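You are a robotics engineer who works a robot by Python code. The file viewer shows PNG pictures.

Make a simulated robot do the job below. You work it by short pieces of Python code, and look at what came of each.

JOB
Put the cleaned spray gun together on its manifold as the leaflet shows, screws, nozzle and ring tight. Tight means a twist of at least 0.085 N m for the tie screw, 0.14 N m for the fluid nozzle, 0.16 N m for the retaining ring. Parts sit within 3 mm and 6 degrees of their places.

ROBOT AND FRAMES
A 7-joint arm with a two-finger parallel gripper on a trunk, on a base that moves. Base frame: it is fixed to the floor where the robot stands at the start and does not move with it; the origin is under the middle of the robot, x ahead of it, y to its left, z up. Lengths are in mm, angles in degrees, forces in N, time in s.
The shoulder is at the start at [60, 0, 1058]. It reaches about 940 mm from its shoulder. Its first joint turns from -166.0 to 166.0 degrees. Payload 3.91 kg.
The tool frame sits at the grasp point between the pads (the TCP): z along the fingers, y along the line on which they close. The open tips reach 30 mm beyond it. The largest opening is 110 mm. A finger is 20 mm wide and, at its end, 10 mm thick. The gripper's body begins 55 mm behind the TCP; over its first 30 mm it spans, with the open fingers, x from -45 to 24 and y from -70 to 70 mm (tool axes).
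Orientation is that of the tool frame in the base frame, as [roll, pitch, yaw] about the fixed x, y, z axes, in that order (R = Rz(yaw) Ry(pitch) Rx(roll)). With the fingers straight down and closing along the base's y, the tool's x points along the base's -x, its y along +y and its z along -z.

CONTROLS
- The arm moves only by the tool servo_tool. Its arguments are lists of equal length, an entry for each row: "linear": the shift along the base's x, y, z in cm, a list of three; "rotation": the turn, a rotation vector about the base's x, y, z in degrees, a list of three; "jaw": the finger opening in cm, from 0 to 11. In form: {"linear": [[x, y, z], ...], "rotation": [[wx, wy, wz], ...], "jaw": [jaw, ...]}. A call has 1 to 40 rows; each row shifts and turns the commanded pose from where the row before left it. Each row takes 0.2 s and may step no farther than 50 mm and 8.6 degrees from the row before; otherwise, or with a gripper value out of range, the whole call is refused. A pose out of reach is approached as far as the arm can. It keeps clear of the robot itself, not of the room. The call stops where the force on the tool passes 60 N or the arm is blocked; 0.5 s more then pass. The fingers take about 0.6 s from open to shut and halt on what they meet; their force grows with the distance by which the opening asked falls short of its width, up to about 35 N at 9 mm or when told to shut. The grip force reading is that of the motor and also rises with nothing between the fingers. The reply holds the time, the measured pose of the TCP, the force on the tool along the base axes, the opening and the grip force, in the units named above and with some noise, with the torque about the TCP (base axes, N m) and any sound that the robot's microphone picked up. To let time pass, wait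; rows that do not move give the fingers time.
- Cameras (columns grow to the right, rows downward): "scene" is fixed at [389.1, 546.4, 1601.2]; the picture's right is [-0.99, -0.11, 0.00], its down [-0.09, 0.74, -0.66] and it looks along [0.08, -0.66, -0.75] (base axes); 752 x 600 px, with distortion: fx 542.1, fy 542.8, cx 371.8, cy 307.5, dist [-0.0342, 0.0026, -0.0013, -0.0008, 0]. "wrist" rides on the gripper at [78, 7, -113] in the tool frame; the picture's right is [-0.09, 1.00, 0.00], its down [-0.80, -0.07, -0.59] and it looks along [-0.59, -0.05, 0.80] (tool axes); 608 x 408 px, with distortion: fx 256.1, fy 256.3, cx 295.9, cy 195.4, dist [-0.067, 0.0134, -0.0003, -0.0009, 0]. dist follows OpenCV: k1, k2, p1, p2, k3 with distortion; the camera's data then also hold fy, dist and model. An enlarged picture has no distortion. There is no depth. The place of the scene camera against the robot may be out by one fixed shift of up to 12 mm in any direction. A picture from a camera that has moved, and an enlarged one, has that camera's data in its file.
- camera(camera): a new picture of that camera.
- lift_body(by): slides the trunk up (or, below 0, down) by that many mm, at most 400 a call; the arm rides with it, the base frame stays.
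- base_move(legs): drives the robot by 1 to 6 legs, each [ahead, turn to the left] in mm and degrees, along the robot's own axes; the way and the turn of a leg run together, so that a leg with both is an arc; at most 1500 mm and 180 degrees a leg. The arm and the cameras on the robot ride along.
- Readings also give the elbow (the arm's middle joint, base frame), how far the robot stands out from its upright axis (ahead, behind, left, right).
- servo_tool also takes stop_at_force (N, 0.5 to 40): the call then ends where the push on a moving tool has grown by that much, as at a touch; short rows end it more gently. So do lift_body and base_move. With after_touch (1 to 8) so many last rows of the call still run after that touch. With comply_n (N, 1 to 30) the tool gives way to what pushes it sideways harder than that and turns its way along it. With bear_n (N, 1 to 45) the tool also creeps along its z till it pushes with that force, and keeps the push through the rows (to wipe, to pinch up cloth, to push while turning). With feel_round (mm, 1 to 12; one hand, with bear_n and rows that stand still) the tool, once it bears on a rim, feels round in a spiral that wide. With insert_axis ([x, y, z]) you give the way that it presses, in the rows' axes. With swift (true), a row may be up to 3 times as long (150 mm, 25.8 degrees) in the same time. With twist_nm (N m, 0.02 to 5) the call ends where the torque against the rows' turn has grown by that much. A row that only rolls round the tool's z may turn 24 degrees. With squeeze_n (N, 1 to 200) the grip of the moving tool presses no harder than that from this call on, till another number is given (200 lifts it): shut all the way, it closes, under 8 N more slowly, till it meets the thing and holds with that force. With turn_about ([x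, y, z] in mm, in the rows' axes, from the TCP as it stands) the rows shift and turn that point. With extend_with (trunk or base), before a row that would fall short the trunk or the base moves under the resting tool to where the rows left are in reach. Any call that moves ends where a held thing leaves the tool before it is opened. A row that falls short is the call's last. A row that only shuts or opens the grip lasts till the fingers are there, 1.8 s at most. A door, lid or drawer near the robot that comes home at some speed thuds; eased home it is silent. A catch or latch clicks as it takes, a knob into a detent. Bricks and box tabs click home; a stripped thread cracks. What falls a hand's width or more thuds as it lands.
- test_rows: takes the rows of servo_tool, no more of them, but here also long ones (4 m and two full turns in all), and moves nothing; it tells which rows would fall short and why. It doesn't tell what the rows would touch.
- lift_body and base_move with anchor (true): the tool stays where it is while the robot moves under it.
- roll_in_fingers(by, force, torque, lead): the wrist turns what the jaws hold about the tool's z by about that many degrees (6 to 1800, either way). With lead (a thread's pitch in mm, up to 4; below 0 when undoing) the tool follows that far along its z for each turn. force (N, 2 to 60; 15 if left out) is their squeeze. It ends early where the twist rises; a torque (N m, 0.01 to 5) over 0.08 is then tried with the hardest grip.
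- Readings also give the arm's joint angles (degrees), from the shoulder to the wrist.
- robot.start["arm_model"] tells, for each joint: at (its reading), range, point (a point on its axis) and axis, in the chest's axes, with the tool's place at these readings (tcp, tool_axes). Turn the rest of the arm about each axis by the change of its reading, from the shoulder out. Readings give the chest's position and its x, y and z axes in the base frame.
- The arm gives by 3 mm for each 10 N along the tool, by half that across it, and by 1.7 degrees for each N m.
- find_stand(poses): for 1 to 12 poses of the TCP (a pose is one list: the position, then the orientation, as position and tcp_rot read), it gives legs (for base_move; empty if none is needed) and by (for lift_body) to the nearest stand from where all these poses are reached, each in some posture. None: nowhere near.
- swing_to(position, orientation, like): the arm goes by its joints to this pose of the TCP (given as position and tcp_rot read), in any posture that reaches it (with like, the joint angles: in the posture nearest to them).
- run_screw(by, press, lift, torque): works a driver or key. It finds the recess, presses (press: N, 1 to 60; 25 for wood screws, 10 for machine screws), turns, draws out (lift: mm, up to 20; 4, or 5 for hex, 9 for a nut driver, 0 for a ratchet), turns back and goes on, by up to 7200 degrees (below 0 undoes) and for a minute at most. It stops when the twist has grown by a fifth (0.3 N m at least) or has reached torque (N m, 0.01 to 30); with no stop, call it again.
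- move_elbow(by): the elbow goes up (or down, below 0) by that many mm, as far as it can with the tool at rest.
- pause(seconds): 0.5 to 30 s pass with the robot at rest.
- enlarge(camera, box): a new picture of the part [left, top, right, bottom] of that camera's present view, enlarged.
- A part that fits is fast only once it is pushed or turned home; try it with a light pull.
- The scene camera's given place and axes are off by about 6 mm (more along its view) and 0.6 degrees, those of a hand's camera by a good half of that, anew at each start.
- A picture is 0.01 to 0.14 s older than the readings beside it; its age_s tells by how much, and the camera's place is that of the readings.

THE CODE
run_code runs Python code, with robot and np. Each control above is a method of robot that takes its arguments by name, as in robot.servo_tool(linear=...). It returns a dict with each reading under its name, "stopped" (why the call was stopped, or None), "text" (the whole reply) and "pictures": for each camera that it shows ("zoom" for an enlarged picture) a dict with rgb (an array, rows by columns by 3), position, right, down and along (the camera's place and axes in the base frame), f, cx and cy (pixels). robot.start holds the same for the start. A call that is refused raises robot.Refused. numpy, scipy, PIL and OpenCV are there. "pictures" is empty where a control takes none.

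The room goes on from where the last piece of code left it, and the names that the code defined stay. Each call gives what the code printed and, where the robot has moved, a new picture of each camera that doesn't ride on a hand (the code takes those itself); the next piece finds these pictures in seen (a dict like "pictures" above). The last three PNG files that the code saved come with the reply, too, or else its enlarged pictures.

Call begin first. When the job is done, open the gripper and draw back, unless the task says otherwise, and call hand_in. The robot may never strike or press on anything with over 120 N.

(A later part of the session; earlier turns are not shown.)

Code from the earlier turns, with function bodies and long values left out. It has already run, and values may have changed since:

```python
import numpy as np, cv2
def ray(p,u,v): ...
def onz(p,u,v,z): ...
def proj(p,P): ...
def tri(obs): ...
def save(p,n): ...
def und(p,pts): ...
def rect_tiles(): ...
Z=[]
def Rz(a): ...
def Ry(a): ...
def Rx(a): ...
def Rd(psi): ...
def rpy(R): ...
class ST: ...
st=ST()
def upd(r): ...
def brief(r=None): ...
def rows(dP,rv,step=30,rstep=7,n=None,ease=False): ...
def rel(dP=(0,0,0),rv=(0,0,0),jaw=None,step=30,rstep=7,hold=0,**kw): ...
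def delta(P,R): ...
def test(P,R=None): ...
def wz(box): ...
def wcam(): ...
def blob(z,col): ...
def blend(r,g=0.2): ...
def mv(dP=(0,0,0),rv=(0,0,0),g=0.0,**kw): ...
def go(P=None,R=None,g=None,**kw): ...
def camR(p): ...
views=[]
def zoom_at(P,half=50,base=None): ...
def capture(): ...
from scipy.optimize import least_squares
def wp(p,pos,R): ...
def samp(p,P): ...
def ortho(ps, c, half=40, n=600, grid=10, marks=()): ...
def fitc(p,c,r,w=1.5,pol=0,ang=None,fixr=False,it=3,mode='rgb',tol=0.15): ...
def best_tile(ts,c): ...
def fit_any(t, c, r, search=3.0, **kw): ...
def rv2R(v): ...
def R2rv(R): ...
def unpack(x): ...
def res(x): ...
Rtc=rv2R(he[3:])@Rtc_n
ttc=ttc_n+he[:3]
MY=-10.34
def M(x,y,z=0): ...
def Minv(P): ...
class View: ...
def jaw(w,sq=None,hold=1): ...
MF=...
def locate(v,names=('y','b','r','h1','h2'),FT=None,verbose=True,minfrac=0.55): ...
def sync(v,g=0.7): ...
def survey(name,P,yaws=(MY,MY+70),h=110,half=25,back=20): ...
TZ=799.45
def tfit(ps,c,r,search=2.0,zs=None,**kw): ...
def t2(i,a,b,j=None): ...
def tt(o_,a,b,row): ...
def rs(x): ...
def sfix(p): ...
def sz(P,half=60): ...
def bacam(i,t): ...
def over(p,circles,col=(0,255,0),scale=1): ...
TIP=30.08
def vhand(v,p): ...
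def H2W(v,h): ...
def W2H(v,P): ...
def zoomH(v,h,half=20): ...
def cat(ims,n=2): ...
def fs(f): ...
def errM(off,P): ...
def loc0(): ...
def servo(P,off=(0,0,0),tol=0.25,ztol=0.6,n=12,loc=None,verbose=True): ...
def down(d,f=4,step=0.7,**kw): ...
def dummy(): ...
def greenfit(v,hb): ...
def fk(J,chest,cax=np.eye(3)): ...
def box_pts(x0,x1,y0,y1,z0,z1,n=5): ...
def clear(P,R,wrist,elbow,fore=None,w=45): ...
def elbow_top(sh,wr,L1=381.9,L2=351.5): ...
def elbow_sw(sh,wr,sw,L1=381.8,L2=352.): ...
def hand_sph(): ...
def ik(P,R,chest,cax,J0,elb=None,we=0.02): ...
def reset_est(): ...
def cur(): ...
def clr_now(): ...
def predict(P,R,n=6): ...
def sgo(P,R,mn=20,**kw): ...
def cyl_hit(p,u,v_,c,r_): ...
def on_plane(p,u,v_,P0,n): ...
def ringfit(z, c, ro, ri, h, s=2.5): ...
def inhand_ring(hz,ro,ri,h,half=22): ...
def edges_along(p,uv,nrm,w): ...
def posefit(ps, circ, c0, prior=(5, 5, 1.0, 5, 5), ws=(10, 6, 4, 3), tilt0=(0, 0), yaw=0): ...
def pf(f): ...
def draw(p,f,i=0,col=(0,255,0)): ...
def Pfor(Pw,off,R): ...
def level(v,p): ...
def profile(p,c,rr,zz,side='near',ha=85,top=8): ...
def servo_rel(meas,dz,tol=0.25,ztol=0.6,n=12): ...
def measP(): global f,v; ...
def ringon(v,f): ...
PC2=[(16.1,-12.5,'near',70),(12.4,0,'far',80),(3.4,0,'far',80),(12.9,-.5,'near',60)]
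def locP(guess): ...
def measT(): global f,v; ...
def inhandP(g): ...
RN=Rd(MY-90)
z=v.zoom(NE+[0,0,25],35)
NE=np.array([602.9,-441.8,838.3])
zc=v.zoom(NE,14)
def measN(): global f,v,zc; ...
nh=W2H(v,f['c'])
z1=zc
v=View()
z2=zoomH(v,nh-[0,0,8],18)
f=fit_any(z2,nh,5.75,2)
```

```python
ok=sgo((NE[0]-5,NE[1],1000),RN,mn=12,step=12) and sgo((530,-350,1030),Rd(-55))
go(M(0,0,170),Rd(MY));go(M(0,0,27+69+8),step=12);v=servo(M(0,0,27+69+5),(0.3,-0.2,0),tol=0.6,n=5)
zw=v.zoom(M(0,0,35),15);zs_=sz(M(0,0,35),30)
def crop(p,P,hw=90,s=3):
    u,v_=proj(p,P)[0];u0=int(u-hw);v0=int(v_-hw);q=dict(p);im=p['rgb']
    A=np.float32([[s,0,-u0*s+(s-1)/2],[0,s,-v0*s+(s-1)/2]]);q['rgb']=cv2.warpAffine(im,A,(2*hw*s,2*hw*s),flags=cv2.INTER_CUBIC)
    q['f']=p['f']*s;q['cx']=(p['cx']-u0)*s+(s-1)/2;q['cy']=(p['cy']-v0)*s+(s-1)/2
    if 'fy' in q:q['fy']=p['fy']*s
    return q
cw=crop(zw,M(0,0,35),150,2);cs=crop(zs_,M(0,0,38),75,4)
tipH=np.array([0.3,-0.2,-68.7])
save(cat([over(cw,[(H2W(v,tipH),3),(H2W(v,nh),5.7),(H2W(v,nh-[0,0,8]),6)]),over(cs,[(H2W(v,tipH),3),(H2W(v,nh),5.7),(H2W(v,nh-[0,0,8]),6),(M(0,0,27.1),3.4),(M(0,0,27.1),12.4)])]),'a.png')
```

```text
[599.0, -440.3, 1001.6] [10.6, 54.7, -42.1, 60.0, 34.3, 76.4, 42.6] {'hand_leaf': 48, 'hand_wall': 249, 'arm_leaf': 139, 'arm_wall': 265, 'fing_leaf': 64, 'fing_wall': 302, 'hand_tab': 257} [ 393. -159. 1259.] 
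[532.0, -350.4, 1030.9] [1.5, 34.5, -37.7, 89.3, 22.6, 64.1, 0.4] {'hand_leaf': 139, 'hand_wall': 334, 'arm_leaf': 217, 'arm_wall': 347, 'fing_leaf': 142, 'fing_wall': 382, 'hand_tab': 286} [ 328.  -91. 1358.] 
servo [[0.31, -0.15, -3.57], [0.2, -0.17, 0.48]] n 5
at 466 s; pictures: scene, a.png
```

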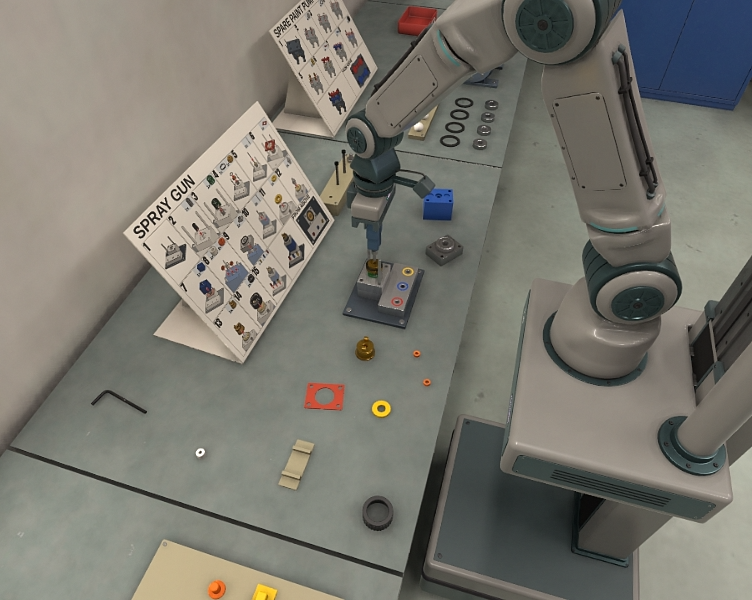

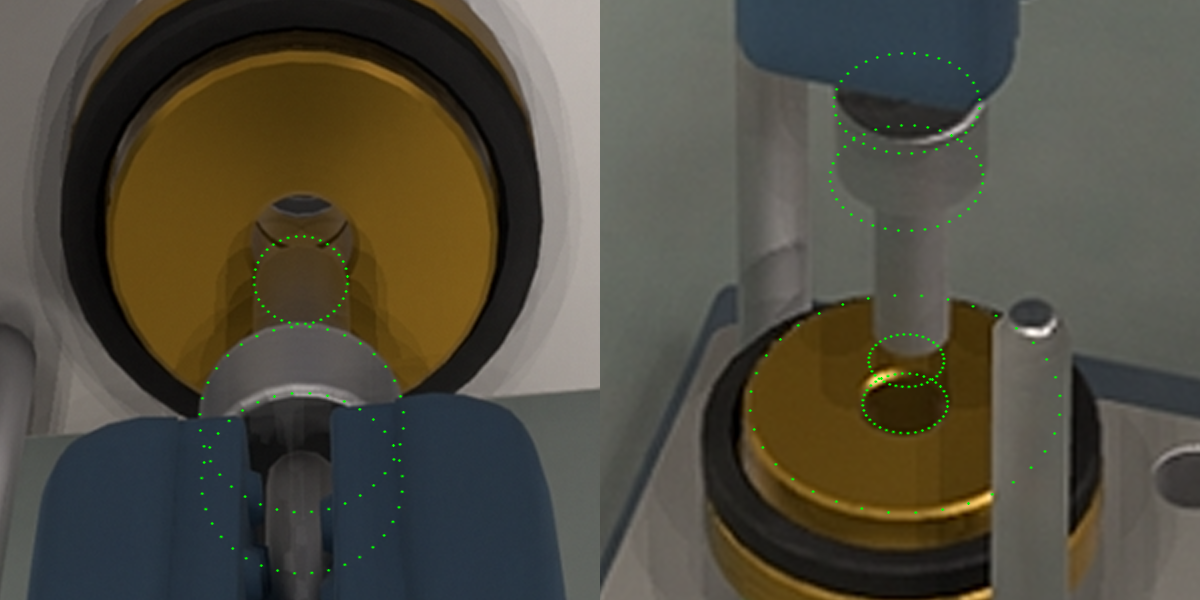

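```python
tipH=np.array([-0.25,-0.2,-65.3]);HP0=M(-0.1,0,27.1)
v=servo(HP0+[0,0,1.5],tipH,tol=0.25,n=14)
r=down(3.5,2.5,step=0.5);v,e=errM(tipH,HP0);print(e.round(2))
zw=v.zoom(M(0,0,35),15);zs_=sz(M(0,0,35),30);save(cat([crop(zw,M(0,0,35),150,2),crop(zs_,M(0,0,38),75,4)]),'a.png')
```

```text
servo [[0.55, -0.03, -6.63], '..14..', [-0.91, 0.01, -0.53], [-0.13, -0.48, 0.39]] n 5
down 3.5 -> [474.1, -189.3, 939.7] F [0.19, 0.31, -0.07] w 2.8  []
[-1.1  -0.51 -1.55]
at 477 s; pictures: scene, a.png
```

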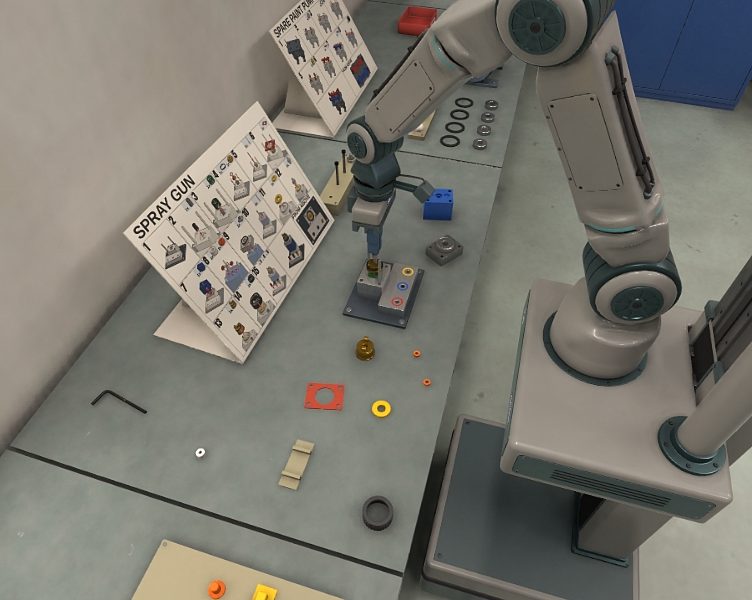

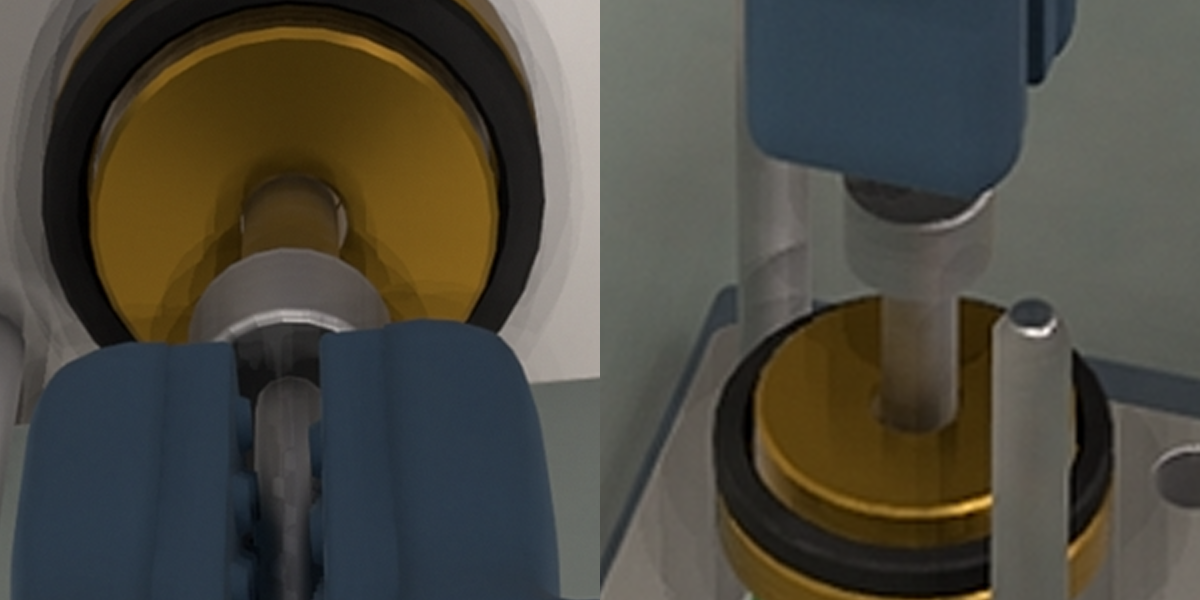

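```python
def guided(off,P,zend,step=3.0,f=3,gain=0.5,maxn=20,loc=None,fs_=0.7):
    global v
    loc=loc or loc0
    for i in range(maxn):
        v=loc();e=H2W(v,off)-P
        if e[2]<zend+0.3: print('at',e.round(2));return e,None
        d=min(step,e[2]-zend)
        r=mv((-gain*e[0],-gain*e[1],-d),step=fs_,stop_at_force=f,hold=2);Fm=r.get('mean force',r['force'])
        print(' ',e.round(2),'->',Fm,'STOP' if r['stopped'] else '',[l for l in r['text'].split('\n') if 'sound' in l or 'heard' in l] or '')
        if r['stopped'] or Fm[2]>f*0.8:
            v=loc();e=H2W(v,off)-P;print('stopped at',e.round(2));return e,r
    return e,None
e,r=guided(tipH,M(0,0,27.1),-20,step=2.5,f=3)
zw=v.zoom(M(0,0,30),15);zs_=sz(M(0,0,35),30);save(cat([crop(zw,M(0,0,30),150,2),crop(zs_,M(0,0,25),75,4)]),'a.png')
```

```text
[-1.2  -0.49 -1.54] -> [-0.48, 0.01, -0.24]  
  [ 1.28 -0.3  -3.71] -> [0.14, -0.69, -0.52]  
  [ 0.41  0.55 -6.01] -> [0.42, 0.05, 0.01]  
  [-1.07  0.56 -9.41] -> [-0.46, 0.06, -0.09]  
  [  0.54  -0.09 -12.03] -> [0.58, -0.08, 0.49]  
  [ -0.18  -0.04 -13.54] -> [0.01, 0.27, 0.14]  
  [  0.06  -0.9  -16.31] -> [0.1, 0.1, 1.8] STOP 
stopped at [ -0.58   0.12 -18.01]
at 487 s; pictures: scene, a.png
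```

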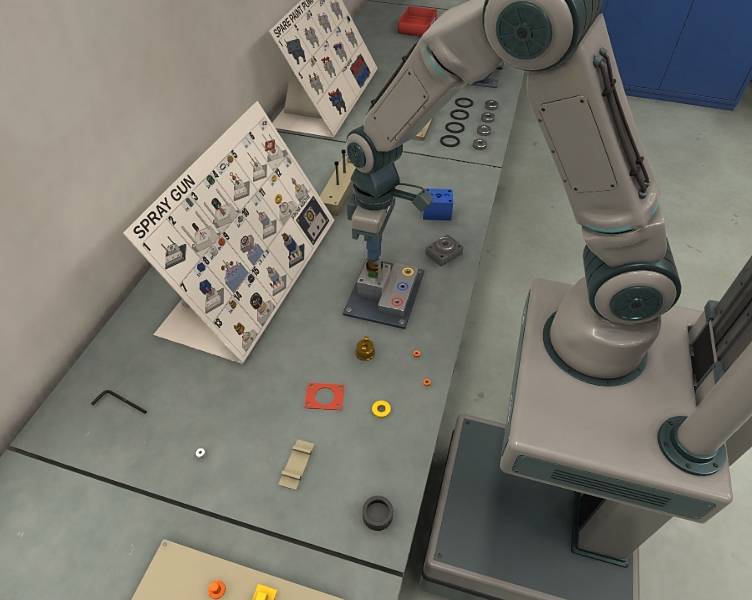

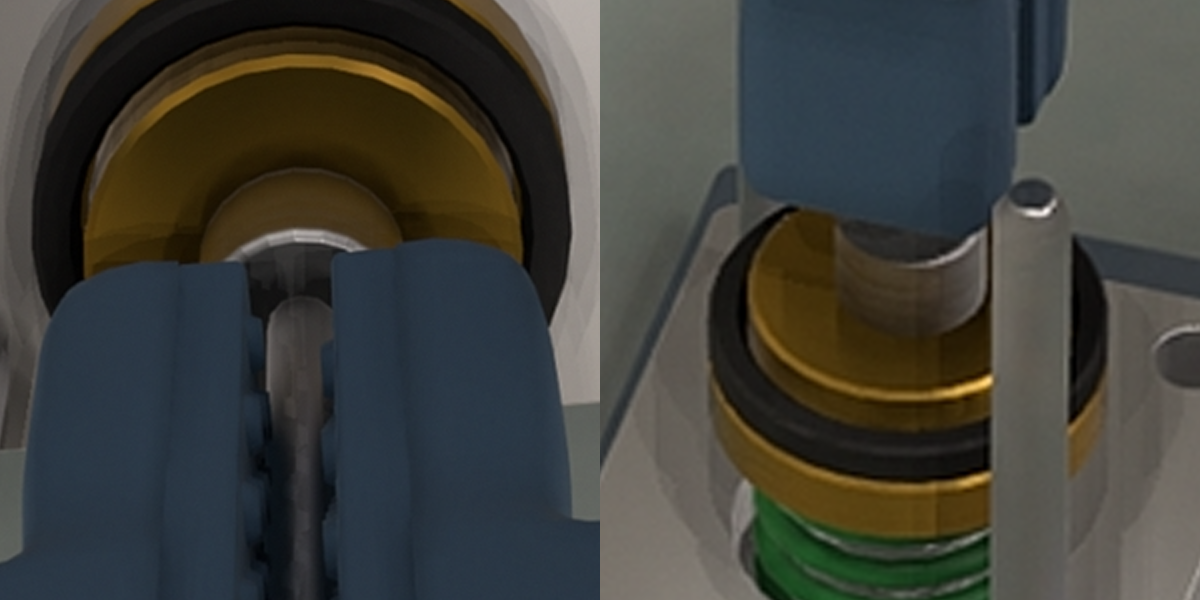

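```python
v=servo(M(0,0,27.1-17.6),tipH,tol=0.3,ztol=0.7,n=8);brief()
jaw(24);mv((0,0,40),step=6);go(M(0,0,175),step=15);v=locate(View())
z=v.zoom(M(0,0,60),35);zs_=sz(M(0,0,55),30)
f=posefit(v.zoom(M(0,0,22),26),PC2[:2]+PC2[3:],M(0,0,27.1),prior=(5,5,.3,3,3),ws=(9,6,4,3));print(pf(f),Minv(f['c']).round(2))
save(cat([over(z,[(M(0,0,105),1.0)]),over(zs_,[(M(0,0,105),1.0)])]),'a.png')
```

```text
servo [[0.58, -0.12, 0.4], '..6..', [0.0, -0.56, 0.41], [-0.04, 0.29, 0.39]] n 5
t=490.7 P=[475.8, -189.1, 923.2] rot=[-179.9, 0.1, 169.4] F=[-0.06, 0.67, 0.16] T=[0.01, -0.02, -0.01] w=2.8 g=22.0 J=[-7.3, 25.3, -25.4, 122.2, 18.0, 36.0, -30.3]  ["joints allow a turn about the tool's z of: [240.0, -220.0]"]
loc [('y', 1.0, 11.0), ('b', 1.0, 10.96), ('r', 1.0, 10.97), ('h1', 1.0, 3.59), ('h2', 1.0, 3.59)] corr [ 0.37 -0.14 -0.27 -0.06  0.05 -0.08] cost 1.1 M [7.0000e-02 1.0000e-02 1.7507e+02] tilt [-0.16  0.05 -0.23]
c=[ 475.08 -189.9   877.42] tilt=[-0.4 -0.1] frac=0.67 sd=0.41 [-0.55  0.07 28.09]
at 495 s; pictures: scene, a.png
```

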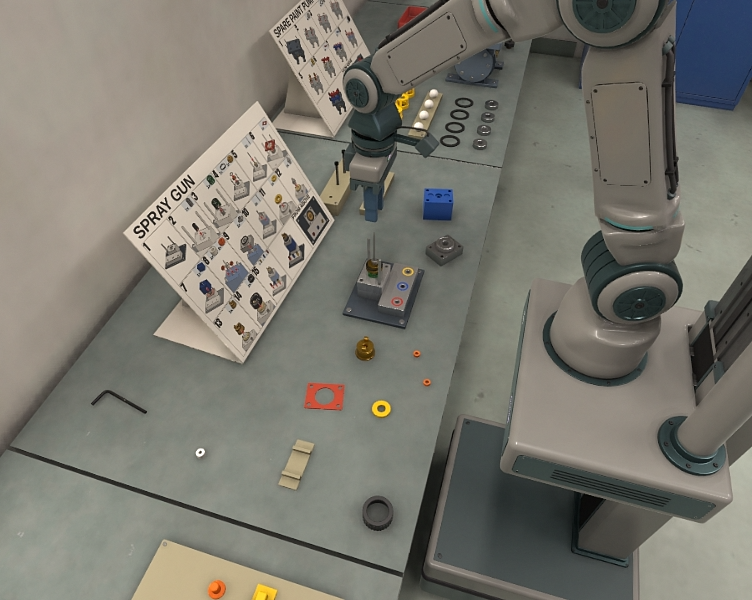

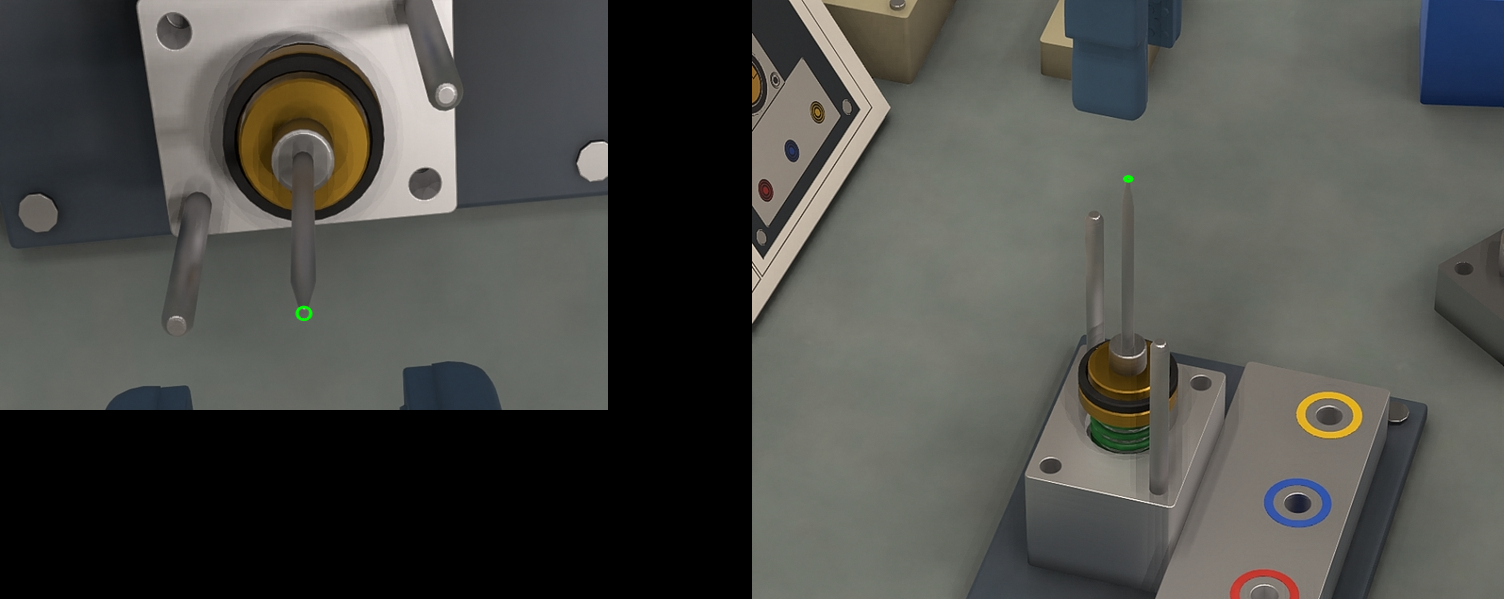

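```python
GK=np.array([532.87,64.33,TZ+1.5]);GY=2.87-90
HOLES=[(18,25),(18,-25),(-18,25),(-18,-25)]
def plate_fit(v,c,yaw,zh,r_=3.35,hand=False,extra=None,search=2.5,minfrac=0.6):
    # returns centre (x,y,z), yaw, tilt from the four holes (scale gives depth)
    ob=[];ims=[]
    for h in HOLES+([(0,0)] if extra else []):
        P=np.r_[c[:2],zh]+Rz(yaw)@np.r_[h,0];rr=extra if h==(0,0) else r_
        z=zoomH(v,P,rr+6) if hand else v.zoom(P,rr+6)
        f=fit_any(z,P,rr,search)
        if f and f['frac']>minfrac and abs(f['r']-rr)<0.35: ob.append((h,z,proj(z,f['c'])[0]))
    def rs(x):
        R=rv2R([x[4],x[5],0])@Rz(x[3])
        return np.concatenate([(proj(z,x[:3]+R@np.r_[h,0])[0]-uv)/0.4 for h,z,uv in ob]+[[(x[2]-zh)/2,x[4]/3,x[5]/3]])
    s=least_squares(rs,np.r_[c[:2],zh,yaw,0,0]);x=s.x
    print('plate',[o[0] for o in ob],'c',x[:3].round(2),'yaw',x[3].round(2),'tilt',x[4:].round(2),'cost',round(s.cost,1));return x
go(M(0,60,175));go((GK[0],GK[1],960),Rd(GY),jaw=78,squeeze_n=200);go((GK[0],GK[1],TZ+TIP+12),step=15)
v=View();x=plate_fit(v,GK,GY,GK[2],extra=17)
e=x[:3]-v.P;mv((e[0],e[1],0),(0,0,x[3]-GY),hold=2)
r=down(16,2.5);v=View();x=plate_fit(v,np.zeros(3),0,-28.6,hand=True,extra=17);save(v.zoom(GK,45),'a.png')
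```

```text
plate [(18, 25), (18, -25), (-18, 25), (-18, -25), (0, 0)] c [532.42  65.42 802.25] yaw -87.18 tilt [ 0.04 -0.05] cost 0.7
down 16 -> [533.3, 66.9, 829.8] F [0.6, -0.2, 0.7] w 78.3 STOP stopped in row 19: the force on the tool changed by as much as was ask []
plate [(18, 25), (18, -25), (-18, 25), (-18, -25), (0, 0)] c [  1.57   0.23 -28.15] yaw 0.07 tilt [0.06 0.28] cost 0.3
at 506 s; pictures: scene, a.png
```

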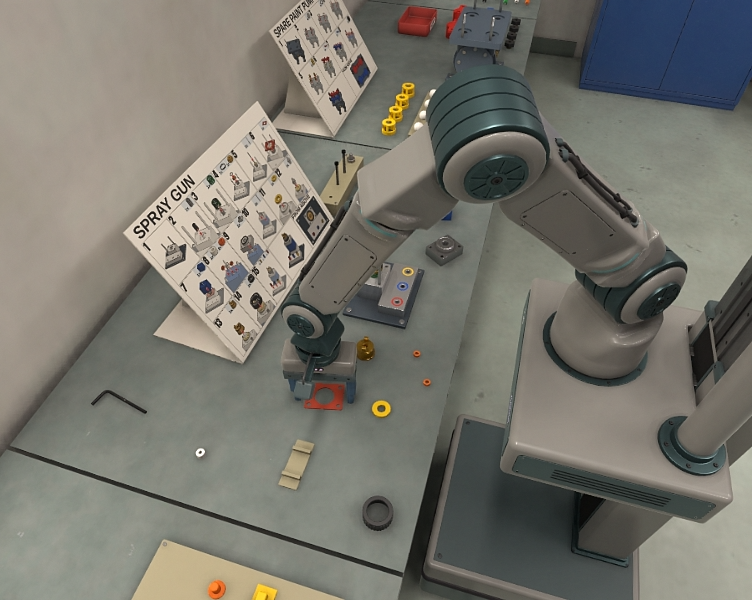

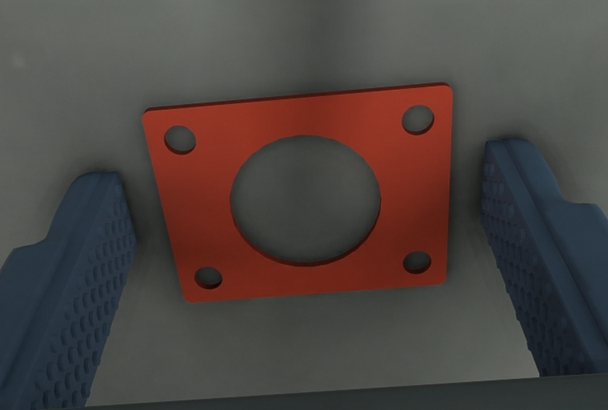

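```python
jaw(0,sq=7,hold=4);brief();v=View();x=plate_fit(v,x,0,x[2],hand=True,extra=17)
mv((0,0,25),step=4,hold=2);brief();v=View();xg=plate_fit(v,x,0,x[2],hand=True,extra=17);save(zoomH(v,(0,0,-28),42),'a.png')
```

```text
t=507.9 P=[532.8, 66.9, 829.8] rot=[180.0, 0.2, 92.7] F=[0.01, 0.04, 0.33] T=[0.02, 0.01, -0.01] w=63.3 g=9.5 J=[-39.7, 40.2, -22.3, 117.8, 31.3, 27.8, 71.0]  ["joints allow a turn about the tool's z of: [130.0, -330.0]"]
plate [(18, 25), (18, -25), (-18, 25), (-18, -25), (0, 0)] c [  1.94  -0.12 -28.23] yaw 0.07 tilt [-0.1   0.19] cost 0.2
t=509.8 P=[532.9, 69.1, 855.2] rot=[180.0, 0.2, 92.8] F=[-0.45, 0.06, 0.02] T=[0.0, 0.01, 0.03] w=63.3 g=9.4 J=[-41.8, 37.4, -24.7, 117.7, 29.2, 30.8, 72.9]  ["joints allow a turn about the tool's z of: [130.0, -330.0]"]
plate [(18, 25), (18, -25), (-18, 25), (-18, -25), (0, 0)] c [  1.93  -0.11 -28.24] yaw 0.05 tilt [-0.13  0.27] cost 0.1
at 510 s; pictures: scene, a.png
```

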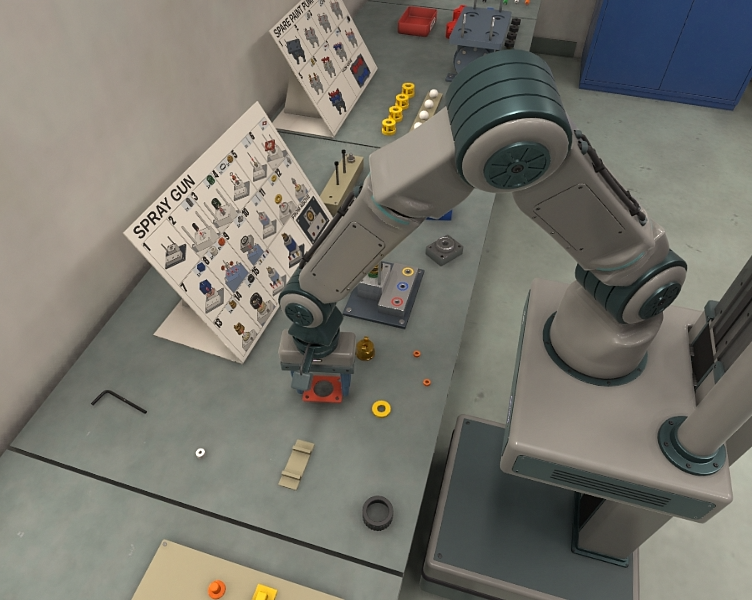

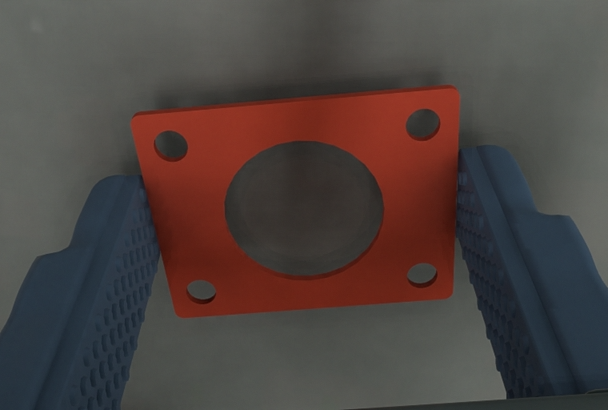

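```python
offG=np.array([1.93,-0.11,-29.8])
go((st.C[0],st.C[1],1010));go(M(-1.9,0,165),Rd(MY-0.05));v=locate(View());sync(v)
def fixrot(v,Rt,tol=0.12):
    e=R2rv(Rt@v.R.T)
    if np.abs(e).max()>tol: mv((0,0,0),e,hold=2)
    st.CR=Rt.copy();return e.round(2)
go(M(-1.9,0,30+75),step=10);v=locate(View());print(fixrot(v,Rd(MY-0.05)))
v=servo(M(0,0,67),offG,tol=0.4);print(R2rv(v.R@Rd(MY).T).round(2))
e,r=guided(offG,M(0,0,0),56,step=3,f=2.5)
save(cat([v.zoom(M(0,0,58),42),sz(M(0,0,55),30)]),'a.png')
```

```text
loc [('y', 1.0, 10.98), ('b', 1.0, 10.94), ('r', 1.0, 10.95), ('h1', 1.0, 3.58), ('h2', 1.0, 3.51)] corr [-0.21  0.32  0.26 -0.08 -0.03 -0.  ] cost 2.5 M [-2.6700e+00 -1.0000e-02  1.6438e+02] tilt [-0.4   0.05 -0.11]
loc [('y', 1.0, 11.01), ('b', 1.0, 10.99), ('r', 1.0, 10.98), ('h2', 0.87, 3.5)] corr [ 0.27 -0.72 -0.23 -0.04 -0.08 -0.04] cost 1.6 M [ -0.49   0.35 106.32] tilt [-0.43  0.09 -0.18]
[ 0.43 -0.09  0.13]
servo [[-1.66, 0.1, -9.27], [0.3, -0.28, -0.74], [1.08, -0.06, -0.58], [0.12, -0.28, 0.3]] n 4
[ 0.12 -0.17 -0.21]
  [-0.16  0.31 66.63] -> [0.49, 0.12, -0.43]  
  [ 2.000e-02 -5.200e-01  6.295e+01] -> [-0.23, -0.38, -0.23]  
  [ 0.26  0.32 59.81] -> [0.43, -0.31, -0.35]  
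  [-0.07  0.29 57.2 ] -> [2.13, -0.84, 0.97]  
at [-2.000e-01 -4.000e-02  5.621e+01]
at 525 s; pictures: scene, a.png
```

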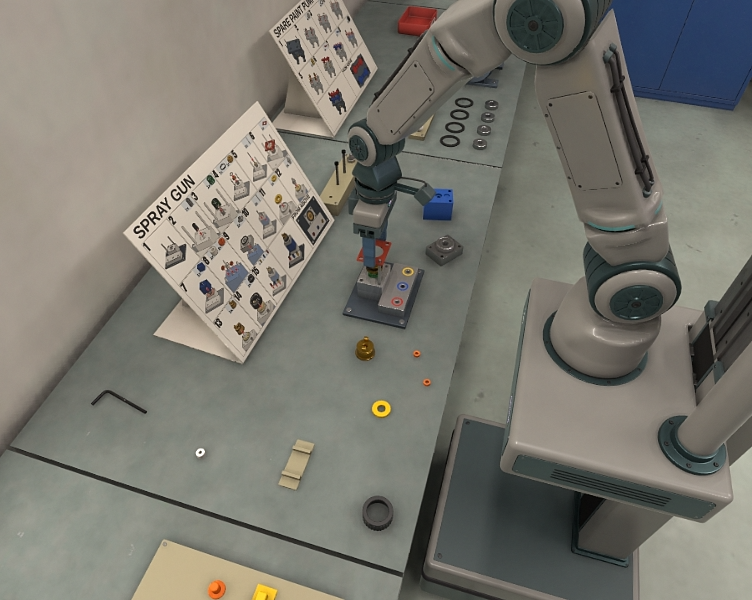

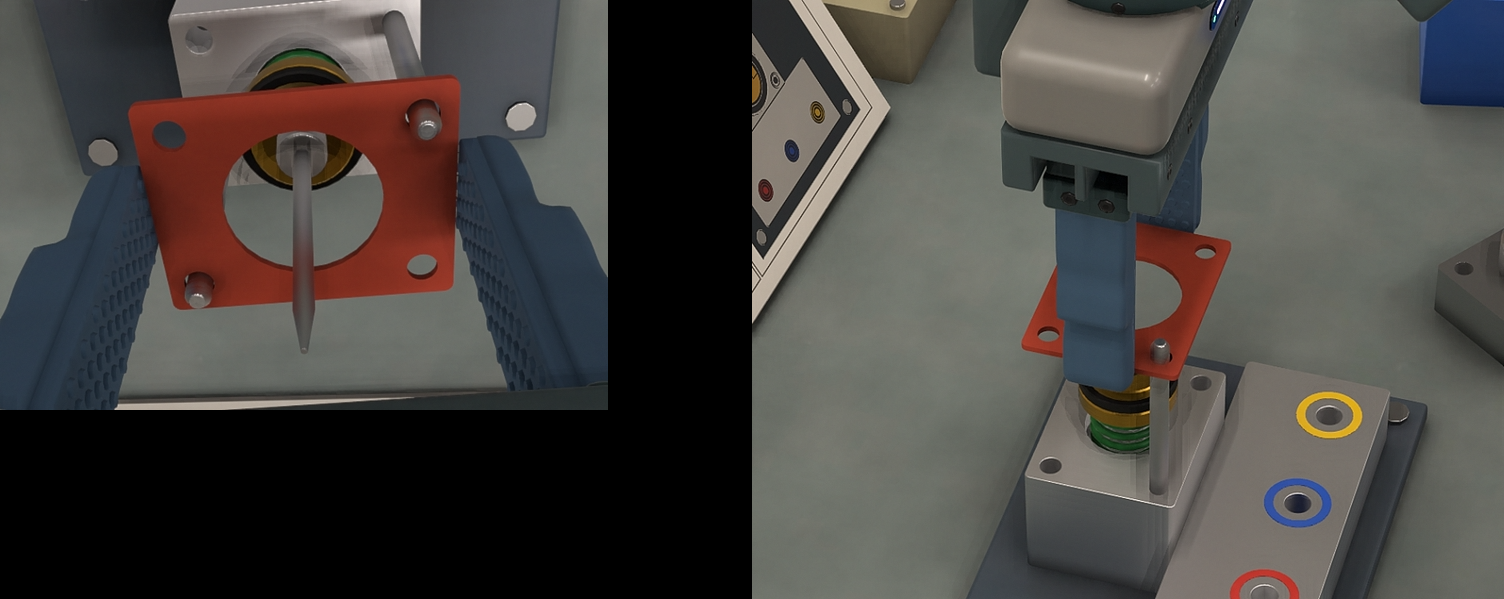

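```python
e,r=guided(offG,M(0,0,0),28,step=4,f=4,gain=0.4)
xg2=plate_fit(v,xg,0,xg[2],hand=True,extra=None,minfrac=0.4)
save(cat([v.zoom(M(0,0,30),42),sz(M(0,0,55),30)]),'a.png')
```

```text
[-9.00e-02  4.00e-02  5.63e+01] -> [0.84, -1.39, 0.63]  
  [-0.13  0.36 51.91] -> [0.14, -2.89, 0.51]  
  [-0.08  0.47 47.37] -> [0.37, -0.58, -0.05]  
  [-0.06  0.52 43.77] -> [0.43, -0.11, -0.09]  
  [-0.19  0.19 38.44] -> [0.69, 0.82, 0.23]  
  [-0.35 -0.26 34.22] -> [-0.07, -0.12, -0.06]  
  [-0.25 -0.3  30.54] -> [0.62, -0.66, 0.32]  
  [-0.14  0.56 28.86] -> [-0.24, 0.25, -0.09]  
at [-0.04 -0.31 27.71]
plate [(18, 25), (18, -25), (-18, 25), (-18, -25)] c [  1.94  -0.12 -28.25] yaw 0.1 tilt [-0.2   0.05] cost 0.4
at 538 s; pictures: scene, a.png
```

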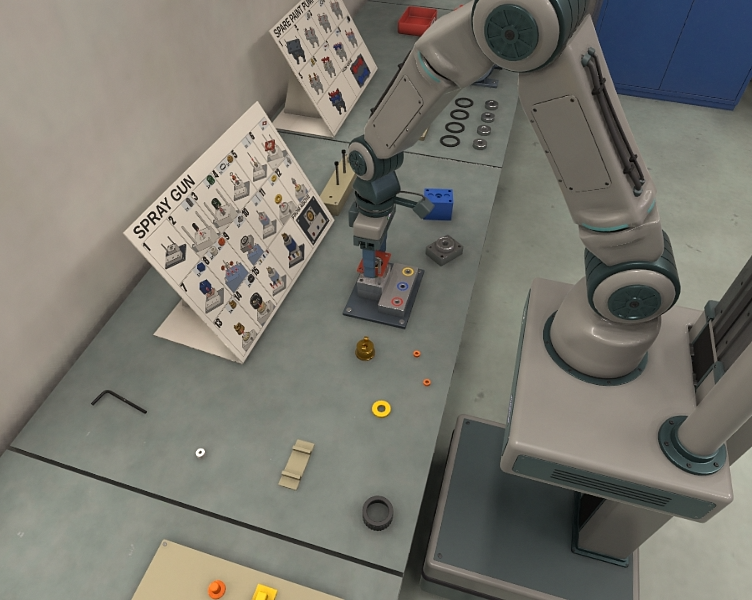

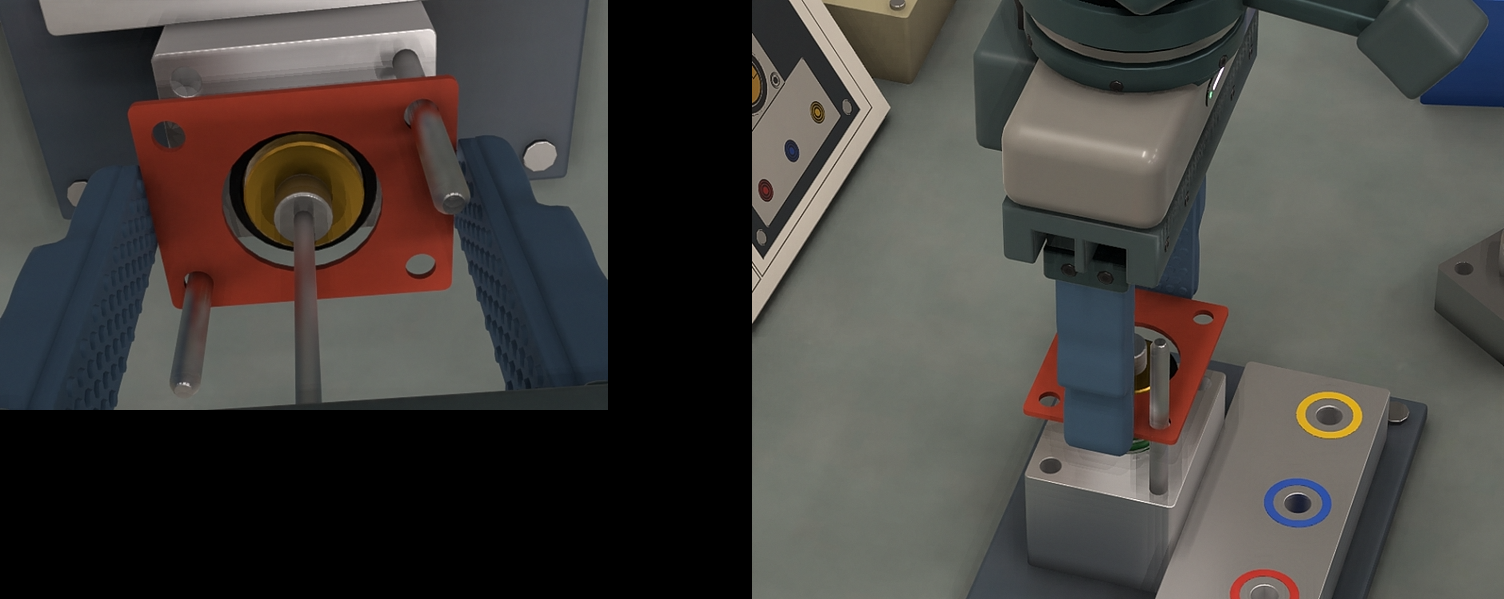

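```python
e,r=guided(offG,M(0,0,0),21.8,step=2,f=3,gain=0.4,fs_=0.5)
z1=v.zoom(M(0,0,22),42)
if e[2]<23:
    jaw(74,hold=3);brief();v=loc0();z2=v.zoom(M(0,0,10),42)
    mv((0,0,40),step=6);go(M(0,0,175),step=15)
    save(cat([z1,z2,sz(M(0,0,40),30)]),'a.png')
else: save(z1,'a.png')
```

```text
[-0.04 -0.31 27.71] -> [1.62, -0.09, 0.43]  
  [-0.35 -0.19 25.23] -> [2.41, -0.14, -0.24]  
  [-0.38 -0.28 23.78] -> [0.04, 0.25, -0.22]  
at [-0.38 -0.14 21.64]
t=543.8 P=[474.8, -190.1, 900.9] rot=[179.4, 0.0, 169.6] F=[-0.3, 0.11, -0.07] T=[-0.01, -0.01, -0.02] w=74.3 g=0.0 J=[-4.4, 27.8, -22.4, 123.1, 20.4, 32.6, -32.9]  ["joints allow a turn about the tool's z of: [250.0, -220.0]"]
at 547 s; pictures: scene, a.png
```

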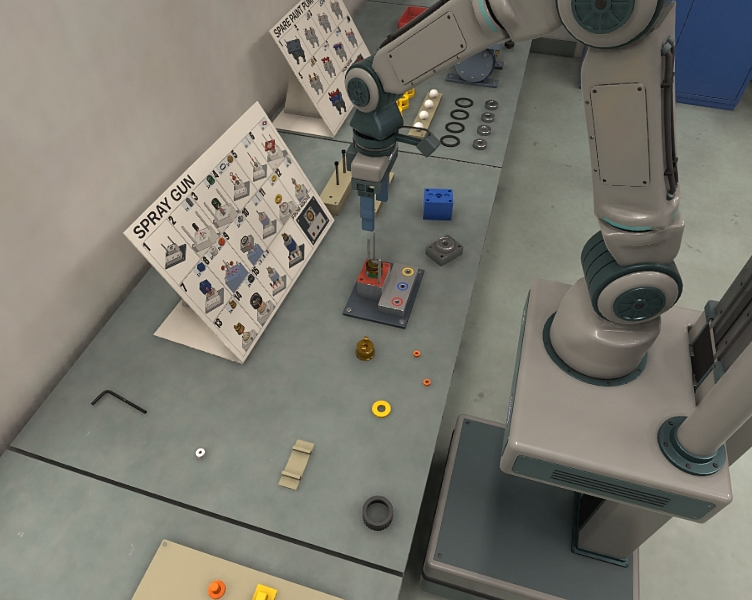

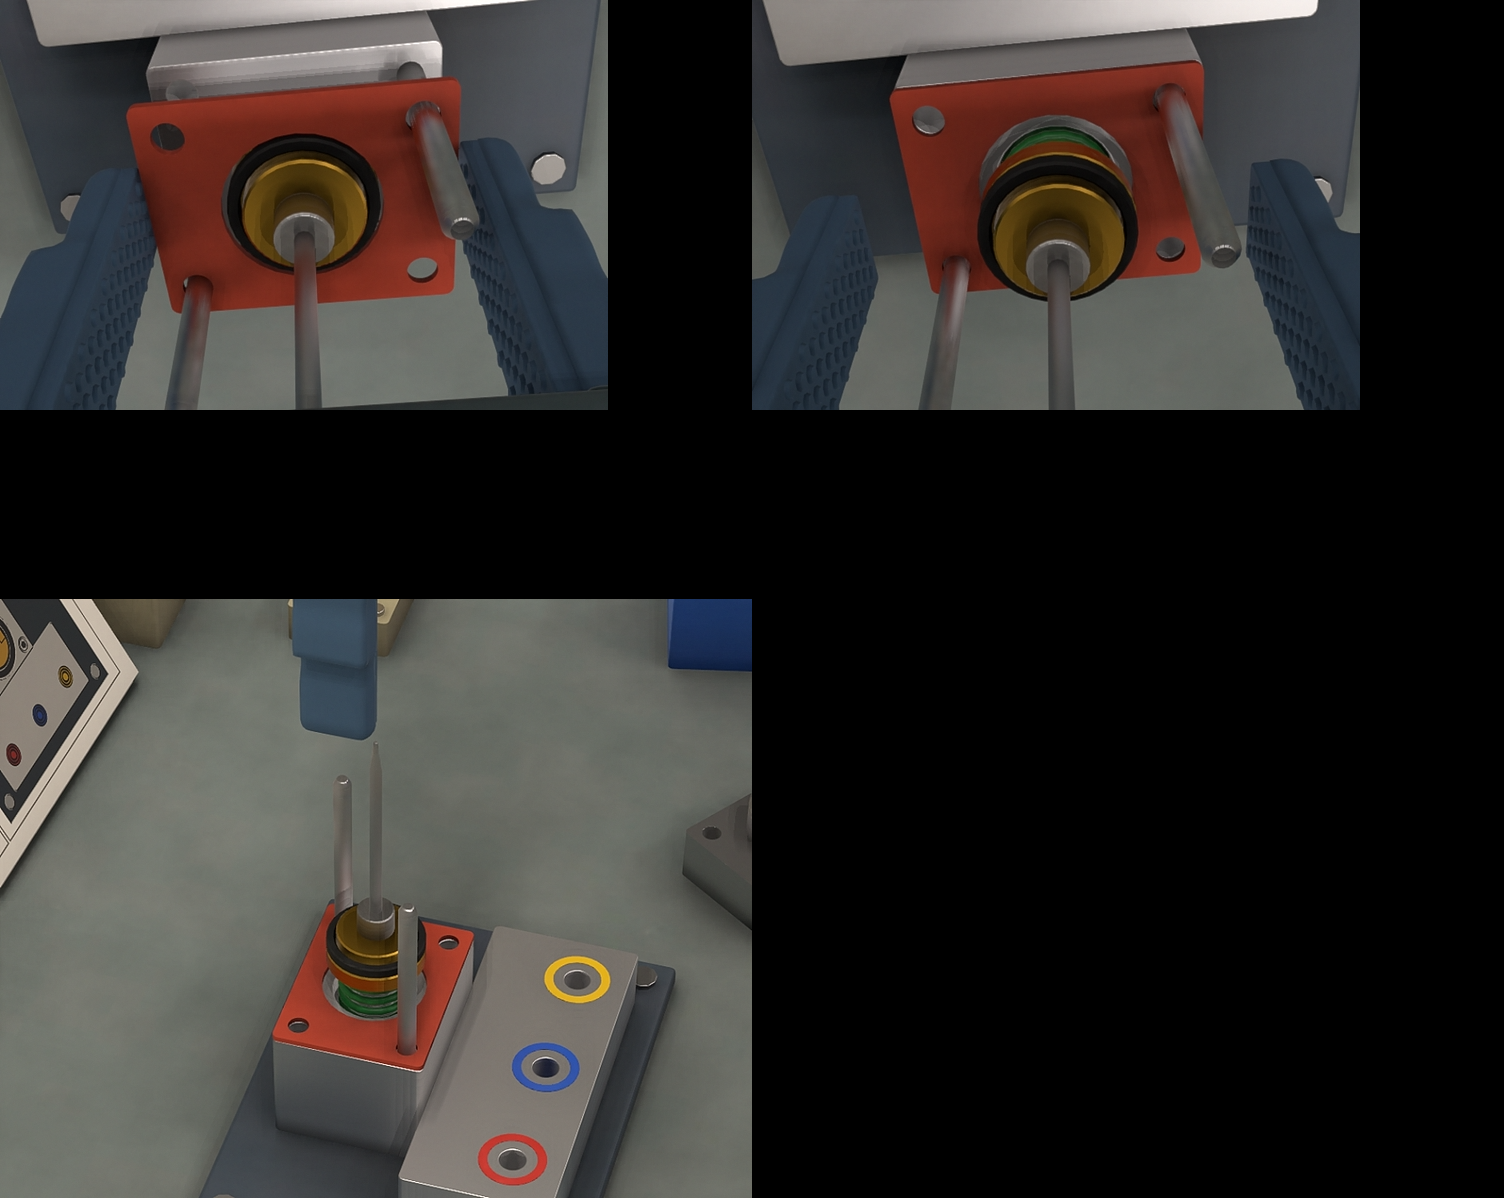

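```python
Z0=sfix(Z[0])
for uv in [(143,477),(460,547),(566,246)]: print(Minv(onz(Z0,*uv,809)).round(1))
RV=[Minv(onz(Z0,*uv,809)) for uv in [(143,477),(460,547)]]
gs={'ra':(RV[0][0],RV[0][1]),'rb':(RV[1][0],RV[1][1]),'rc':(RV[1][0],-RV[1][1]),'rd':(RV[0][0],-RV[0][1])}
vv=[]
for P,y in [(M(0,0,175),MY),(M(10,0,160),MY-60),(M(10,0,160),MY+50)]:
    go(P,Rd(y));v=locate(View(),names=('y','b','r'),verbose=False)
    # gasket holes as extra anchors
    vv.append({k:v.zoom(M(*g,-40.3),14) for k,g in gs.items()})
for k,g in gs.items():
    pics=[d[k] for d in vv]+[bacam(i,best_tile(views[i]['tiles'],M(*g,-40.3))) for i in range(11)]
    ob=[]
    for p in pics:
        u,v_=proj(p,M(*g,-40.3))[0]
        if 40<u<568 and 40<v_<368:
            f=fit_any(p,M(*g,-40.3),4.7,2.5,tol=0.25)
            if f and f['frac']>0.7: ob.append((p,*proj(p,f['c'])[0],f['r'],f['frac']))
    X,e=tri([o[:3] for o in ob]);print(k,Minv(X).round(2),e,[round(o[3],2) for o in ob])
save(cat(list(vv[0].values())),'a.png')
```

```text
[ 30.5  71.1 -40.3]
[-75.1  70.4 -40.3]
[-76.3 -69.9 -40.3]
ra [ 30.09  70.08 -40.31] [0.13, 0.11, 0.11] [4.8, 4.71, 4.78]
rb [-75.03  70.06 -40.36] [0.02, 0.04, 0.04, 0.03, 0.08, 0.03, 0.08, 0.08] [4.63, 4.67, 4.67, 4.65, 4.68, 4.67, 4.66, 4.76]
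rc [-75.02 -70.11 -40.28] [0.07, 0.05, 0.03, 0.09, 0.01, 0.08, 0.07, 0.05, 0.03, 0.09] [4.75, 4.75, 4.77, 4.69, 4.68, 4.8, 4.65, 4.77, 4.84, 4.82]
rd [ 30.19 -70.15 -40.38] [0.18, 0.09, 0.16, 0.07, 0.05, 0.07, 0.12] [4.88, 4.86, 4.86, 4.86, 4.86, 4.87, 4.82]
at 554 s; pictures: scene, a.png
```

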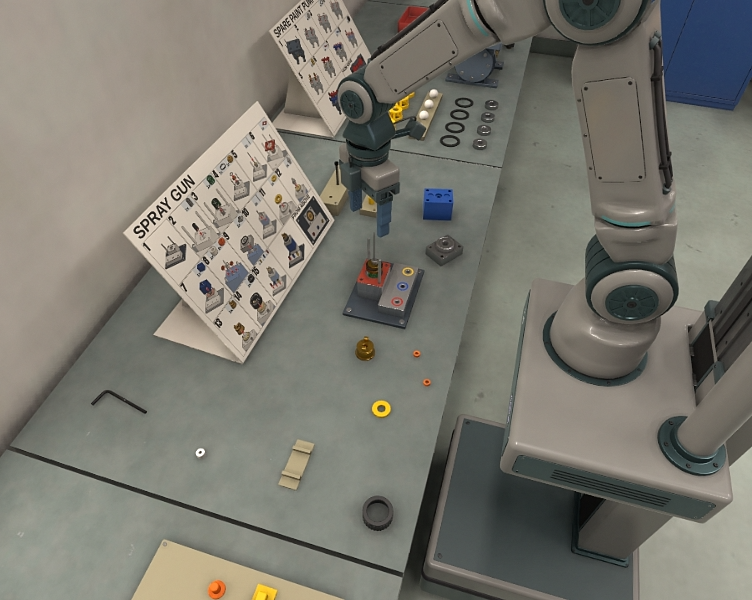

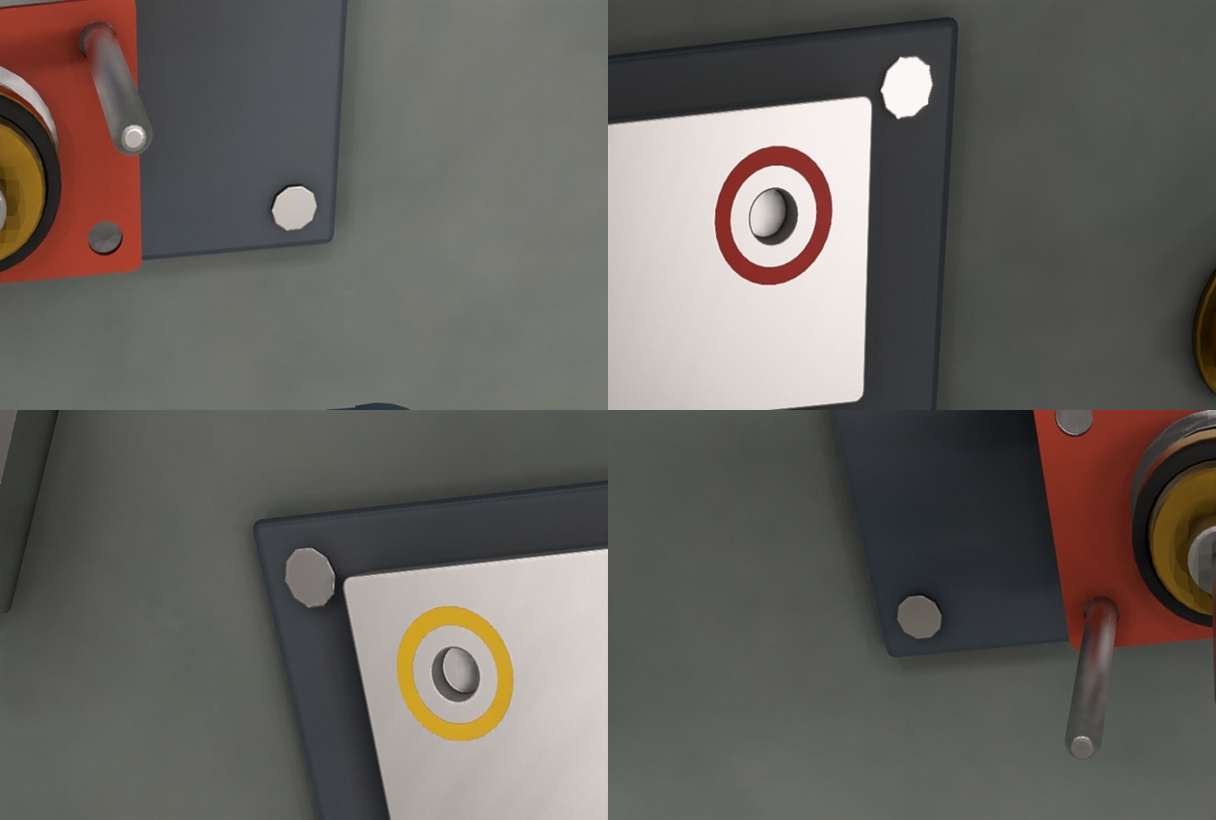

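```python
for k,p in {'ra':(30.1,70.1,-40.33),'rb':(-75.03,70.07,-40.33),'rc':(-75.02,-70.11,-40.3),'rd':(30.15,-70.13,-40.35)}.items(): MF[k]=(M(*p),4.75)
NAMES=('y','b','r','ra','rb','rc','rd')
def locate(v,names=None,FT=None,verbose=True,minfrac=0.65):
    FT=FT or MF;ob=[]
    for k in (names or NAMES):
        c,r_=FT[k];u,vv=proj(v.fix(v.b),c)[0]
        if not(5<u<603 and 3<vv<240): continue
        z=v.zoom(c,r_+8);riv=k in('ra','rb','rc','rd');f=fit_any(z,c,r_,search=2.8,tol=0.25 if riv else 0.15)
        if f and f['frac']>(0.85 if riv else minfrac) and abs(f['r']-r_)<0.3:
            o,d=ray(z,*proj(z,f['c'])[0]);ob.append((k,c,camR(z).T@d,f))
    def rs(x):
        P=v.P0+x[:3];R=rv2R(x[3:])@v.R0;o=P+R@ttc;Rc=R@Rtc
        out=[x[:3]/0.8,x[3:]/0.15]
        for k,c,d,f in ob:
            e=Rc.T@(c-o);out.append((e-(e@d)*d)/(0.05 if len(k)==1 else 0.09))
        return np.concatenate(out)
    s=least_squares(rs,np.zeros(6),loss='soft_l1',f_scale=2.5);v.P=v.P0+s.x[:3];v.R=rv2R(s.x[3:])@v.R0
    if verbose: print('loc',[k for k,c,d,f in ob],'corr',s.x.round(2),'cost',round(s.cost,1),'M',Minv(v.P).round(2),'tilt',R2rv(v.R@Rd(MY).T).round(2))
    v.n=len(ob);return v
np.set_printoptions(suppress=True)
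BD=np.array([357.5,-448.4,TZ+50]);BY=3-90
go(M(0,-20,185),Rd(MY));go((400,-380,1020),Rd(-50),jaw=82);go((BD[0],BD[1],TZ+50+TIP+15),Rd(BY))
v=View();x=plate_fit(v,BD,BY,BD[2],extra=7.55)
e=x[:3]-v.P;mv((e[0],e[1],0),(0,0,x[3]-BY),hold=2)
r=mv((0,0,e[2]+8),step=4,hold=2,stop_at_force=4);v=View();x=plate_fit(v,np.zeros(3),0,-8,hand=True,extra=7.55);save(cat([v.b,zoomH(v,(0,0,-8),42)]),'a.png');brief()
```

```text
plate [(18, 25), (18, -25), (-18, 25), (-18, -25), (0, 0)] c [ 358.18 -448.36  849.43] yaw -86.99 tilt [-0.02  0.06] cost 0.3
plate [(18, -25), (-18, 25), (-18, -25), (0, 0)] c [ 1.14  1.33 -3.77] yaw -0.0 tilt [-0.33 -0.01] cost 2.3
t=563.3 P=[357.0, -447.7, 854.5] rot=[179.6, 0.0, 92.9] F=[-0.16, -0.56, 0.24] T=[0.02, 0.02, 0.01] w=82.3 g=0.2 J=[21.8, 46.3, -36.1, 105.9, 40.6, 41.4, -4.6]  ["joints allow a turn about the tool's z of: [200.0, -250.0]"]
at 563 s; pictures: scene, a.png
```

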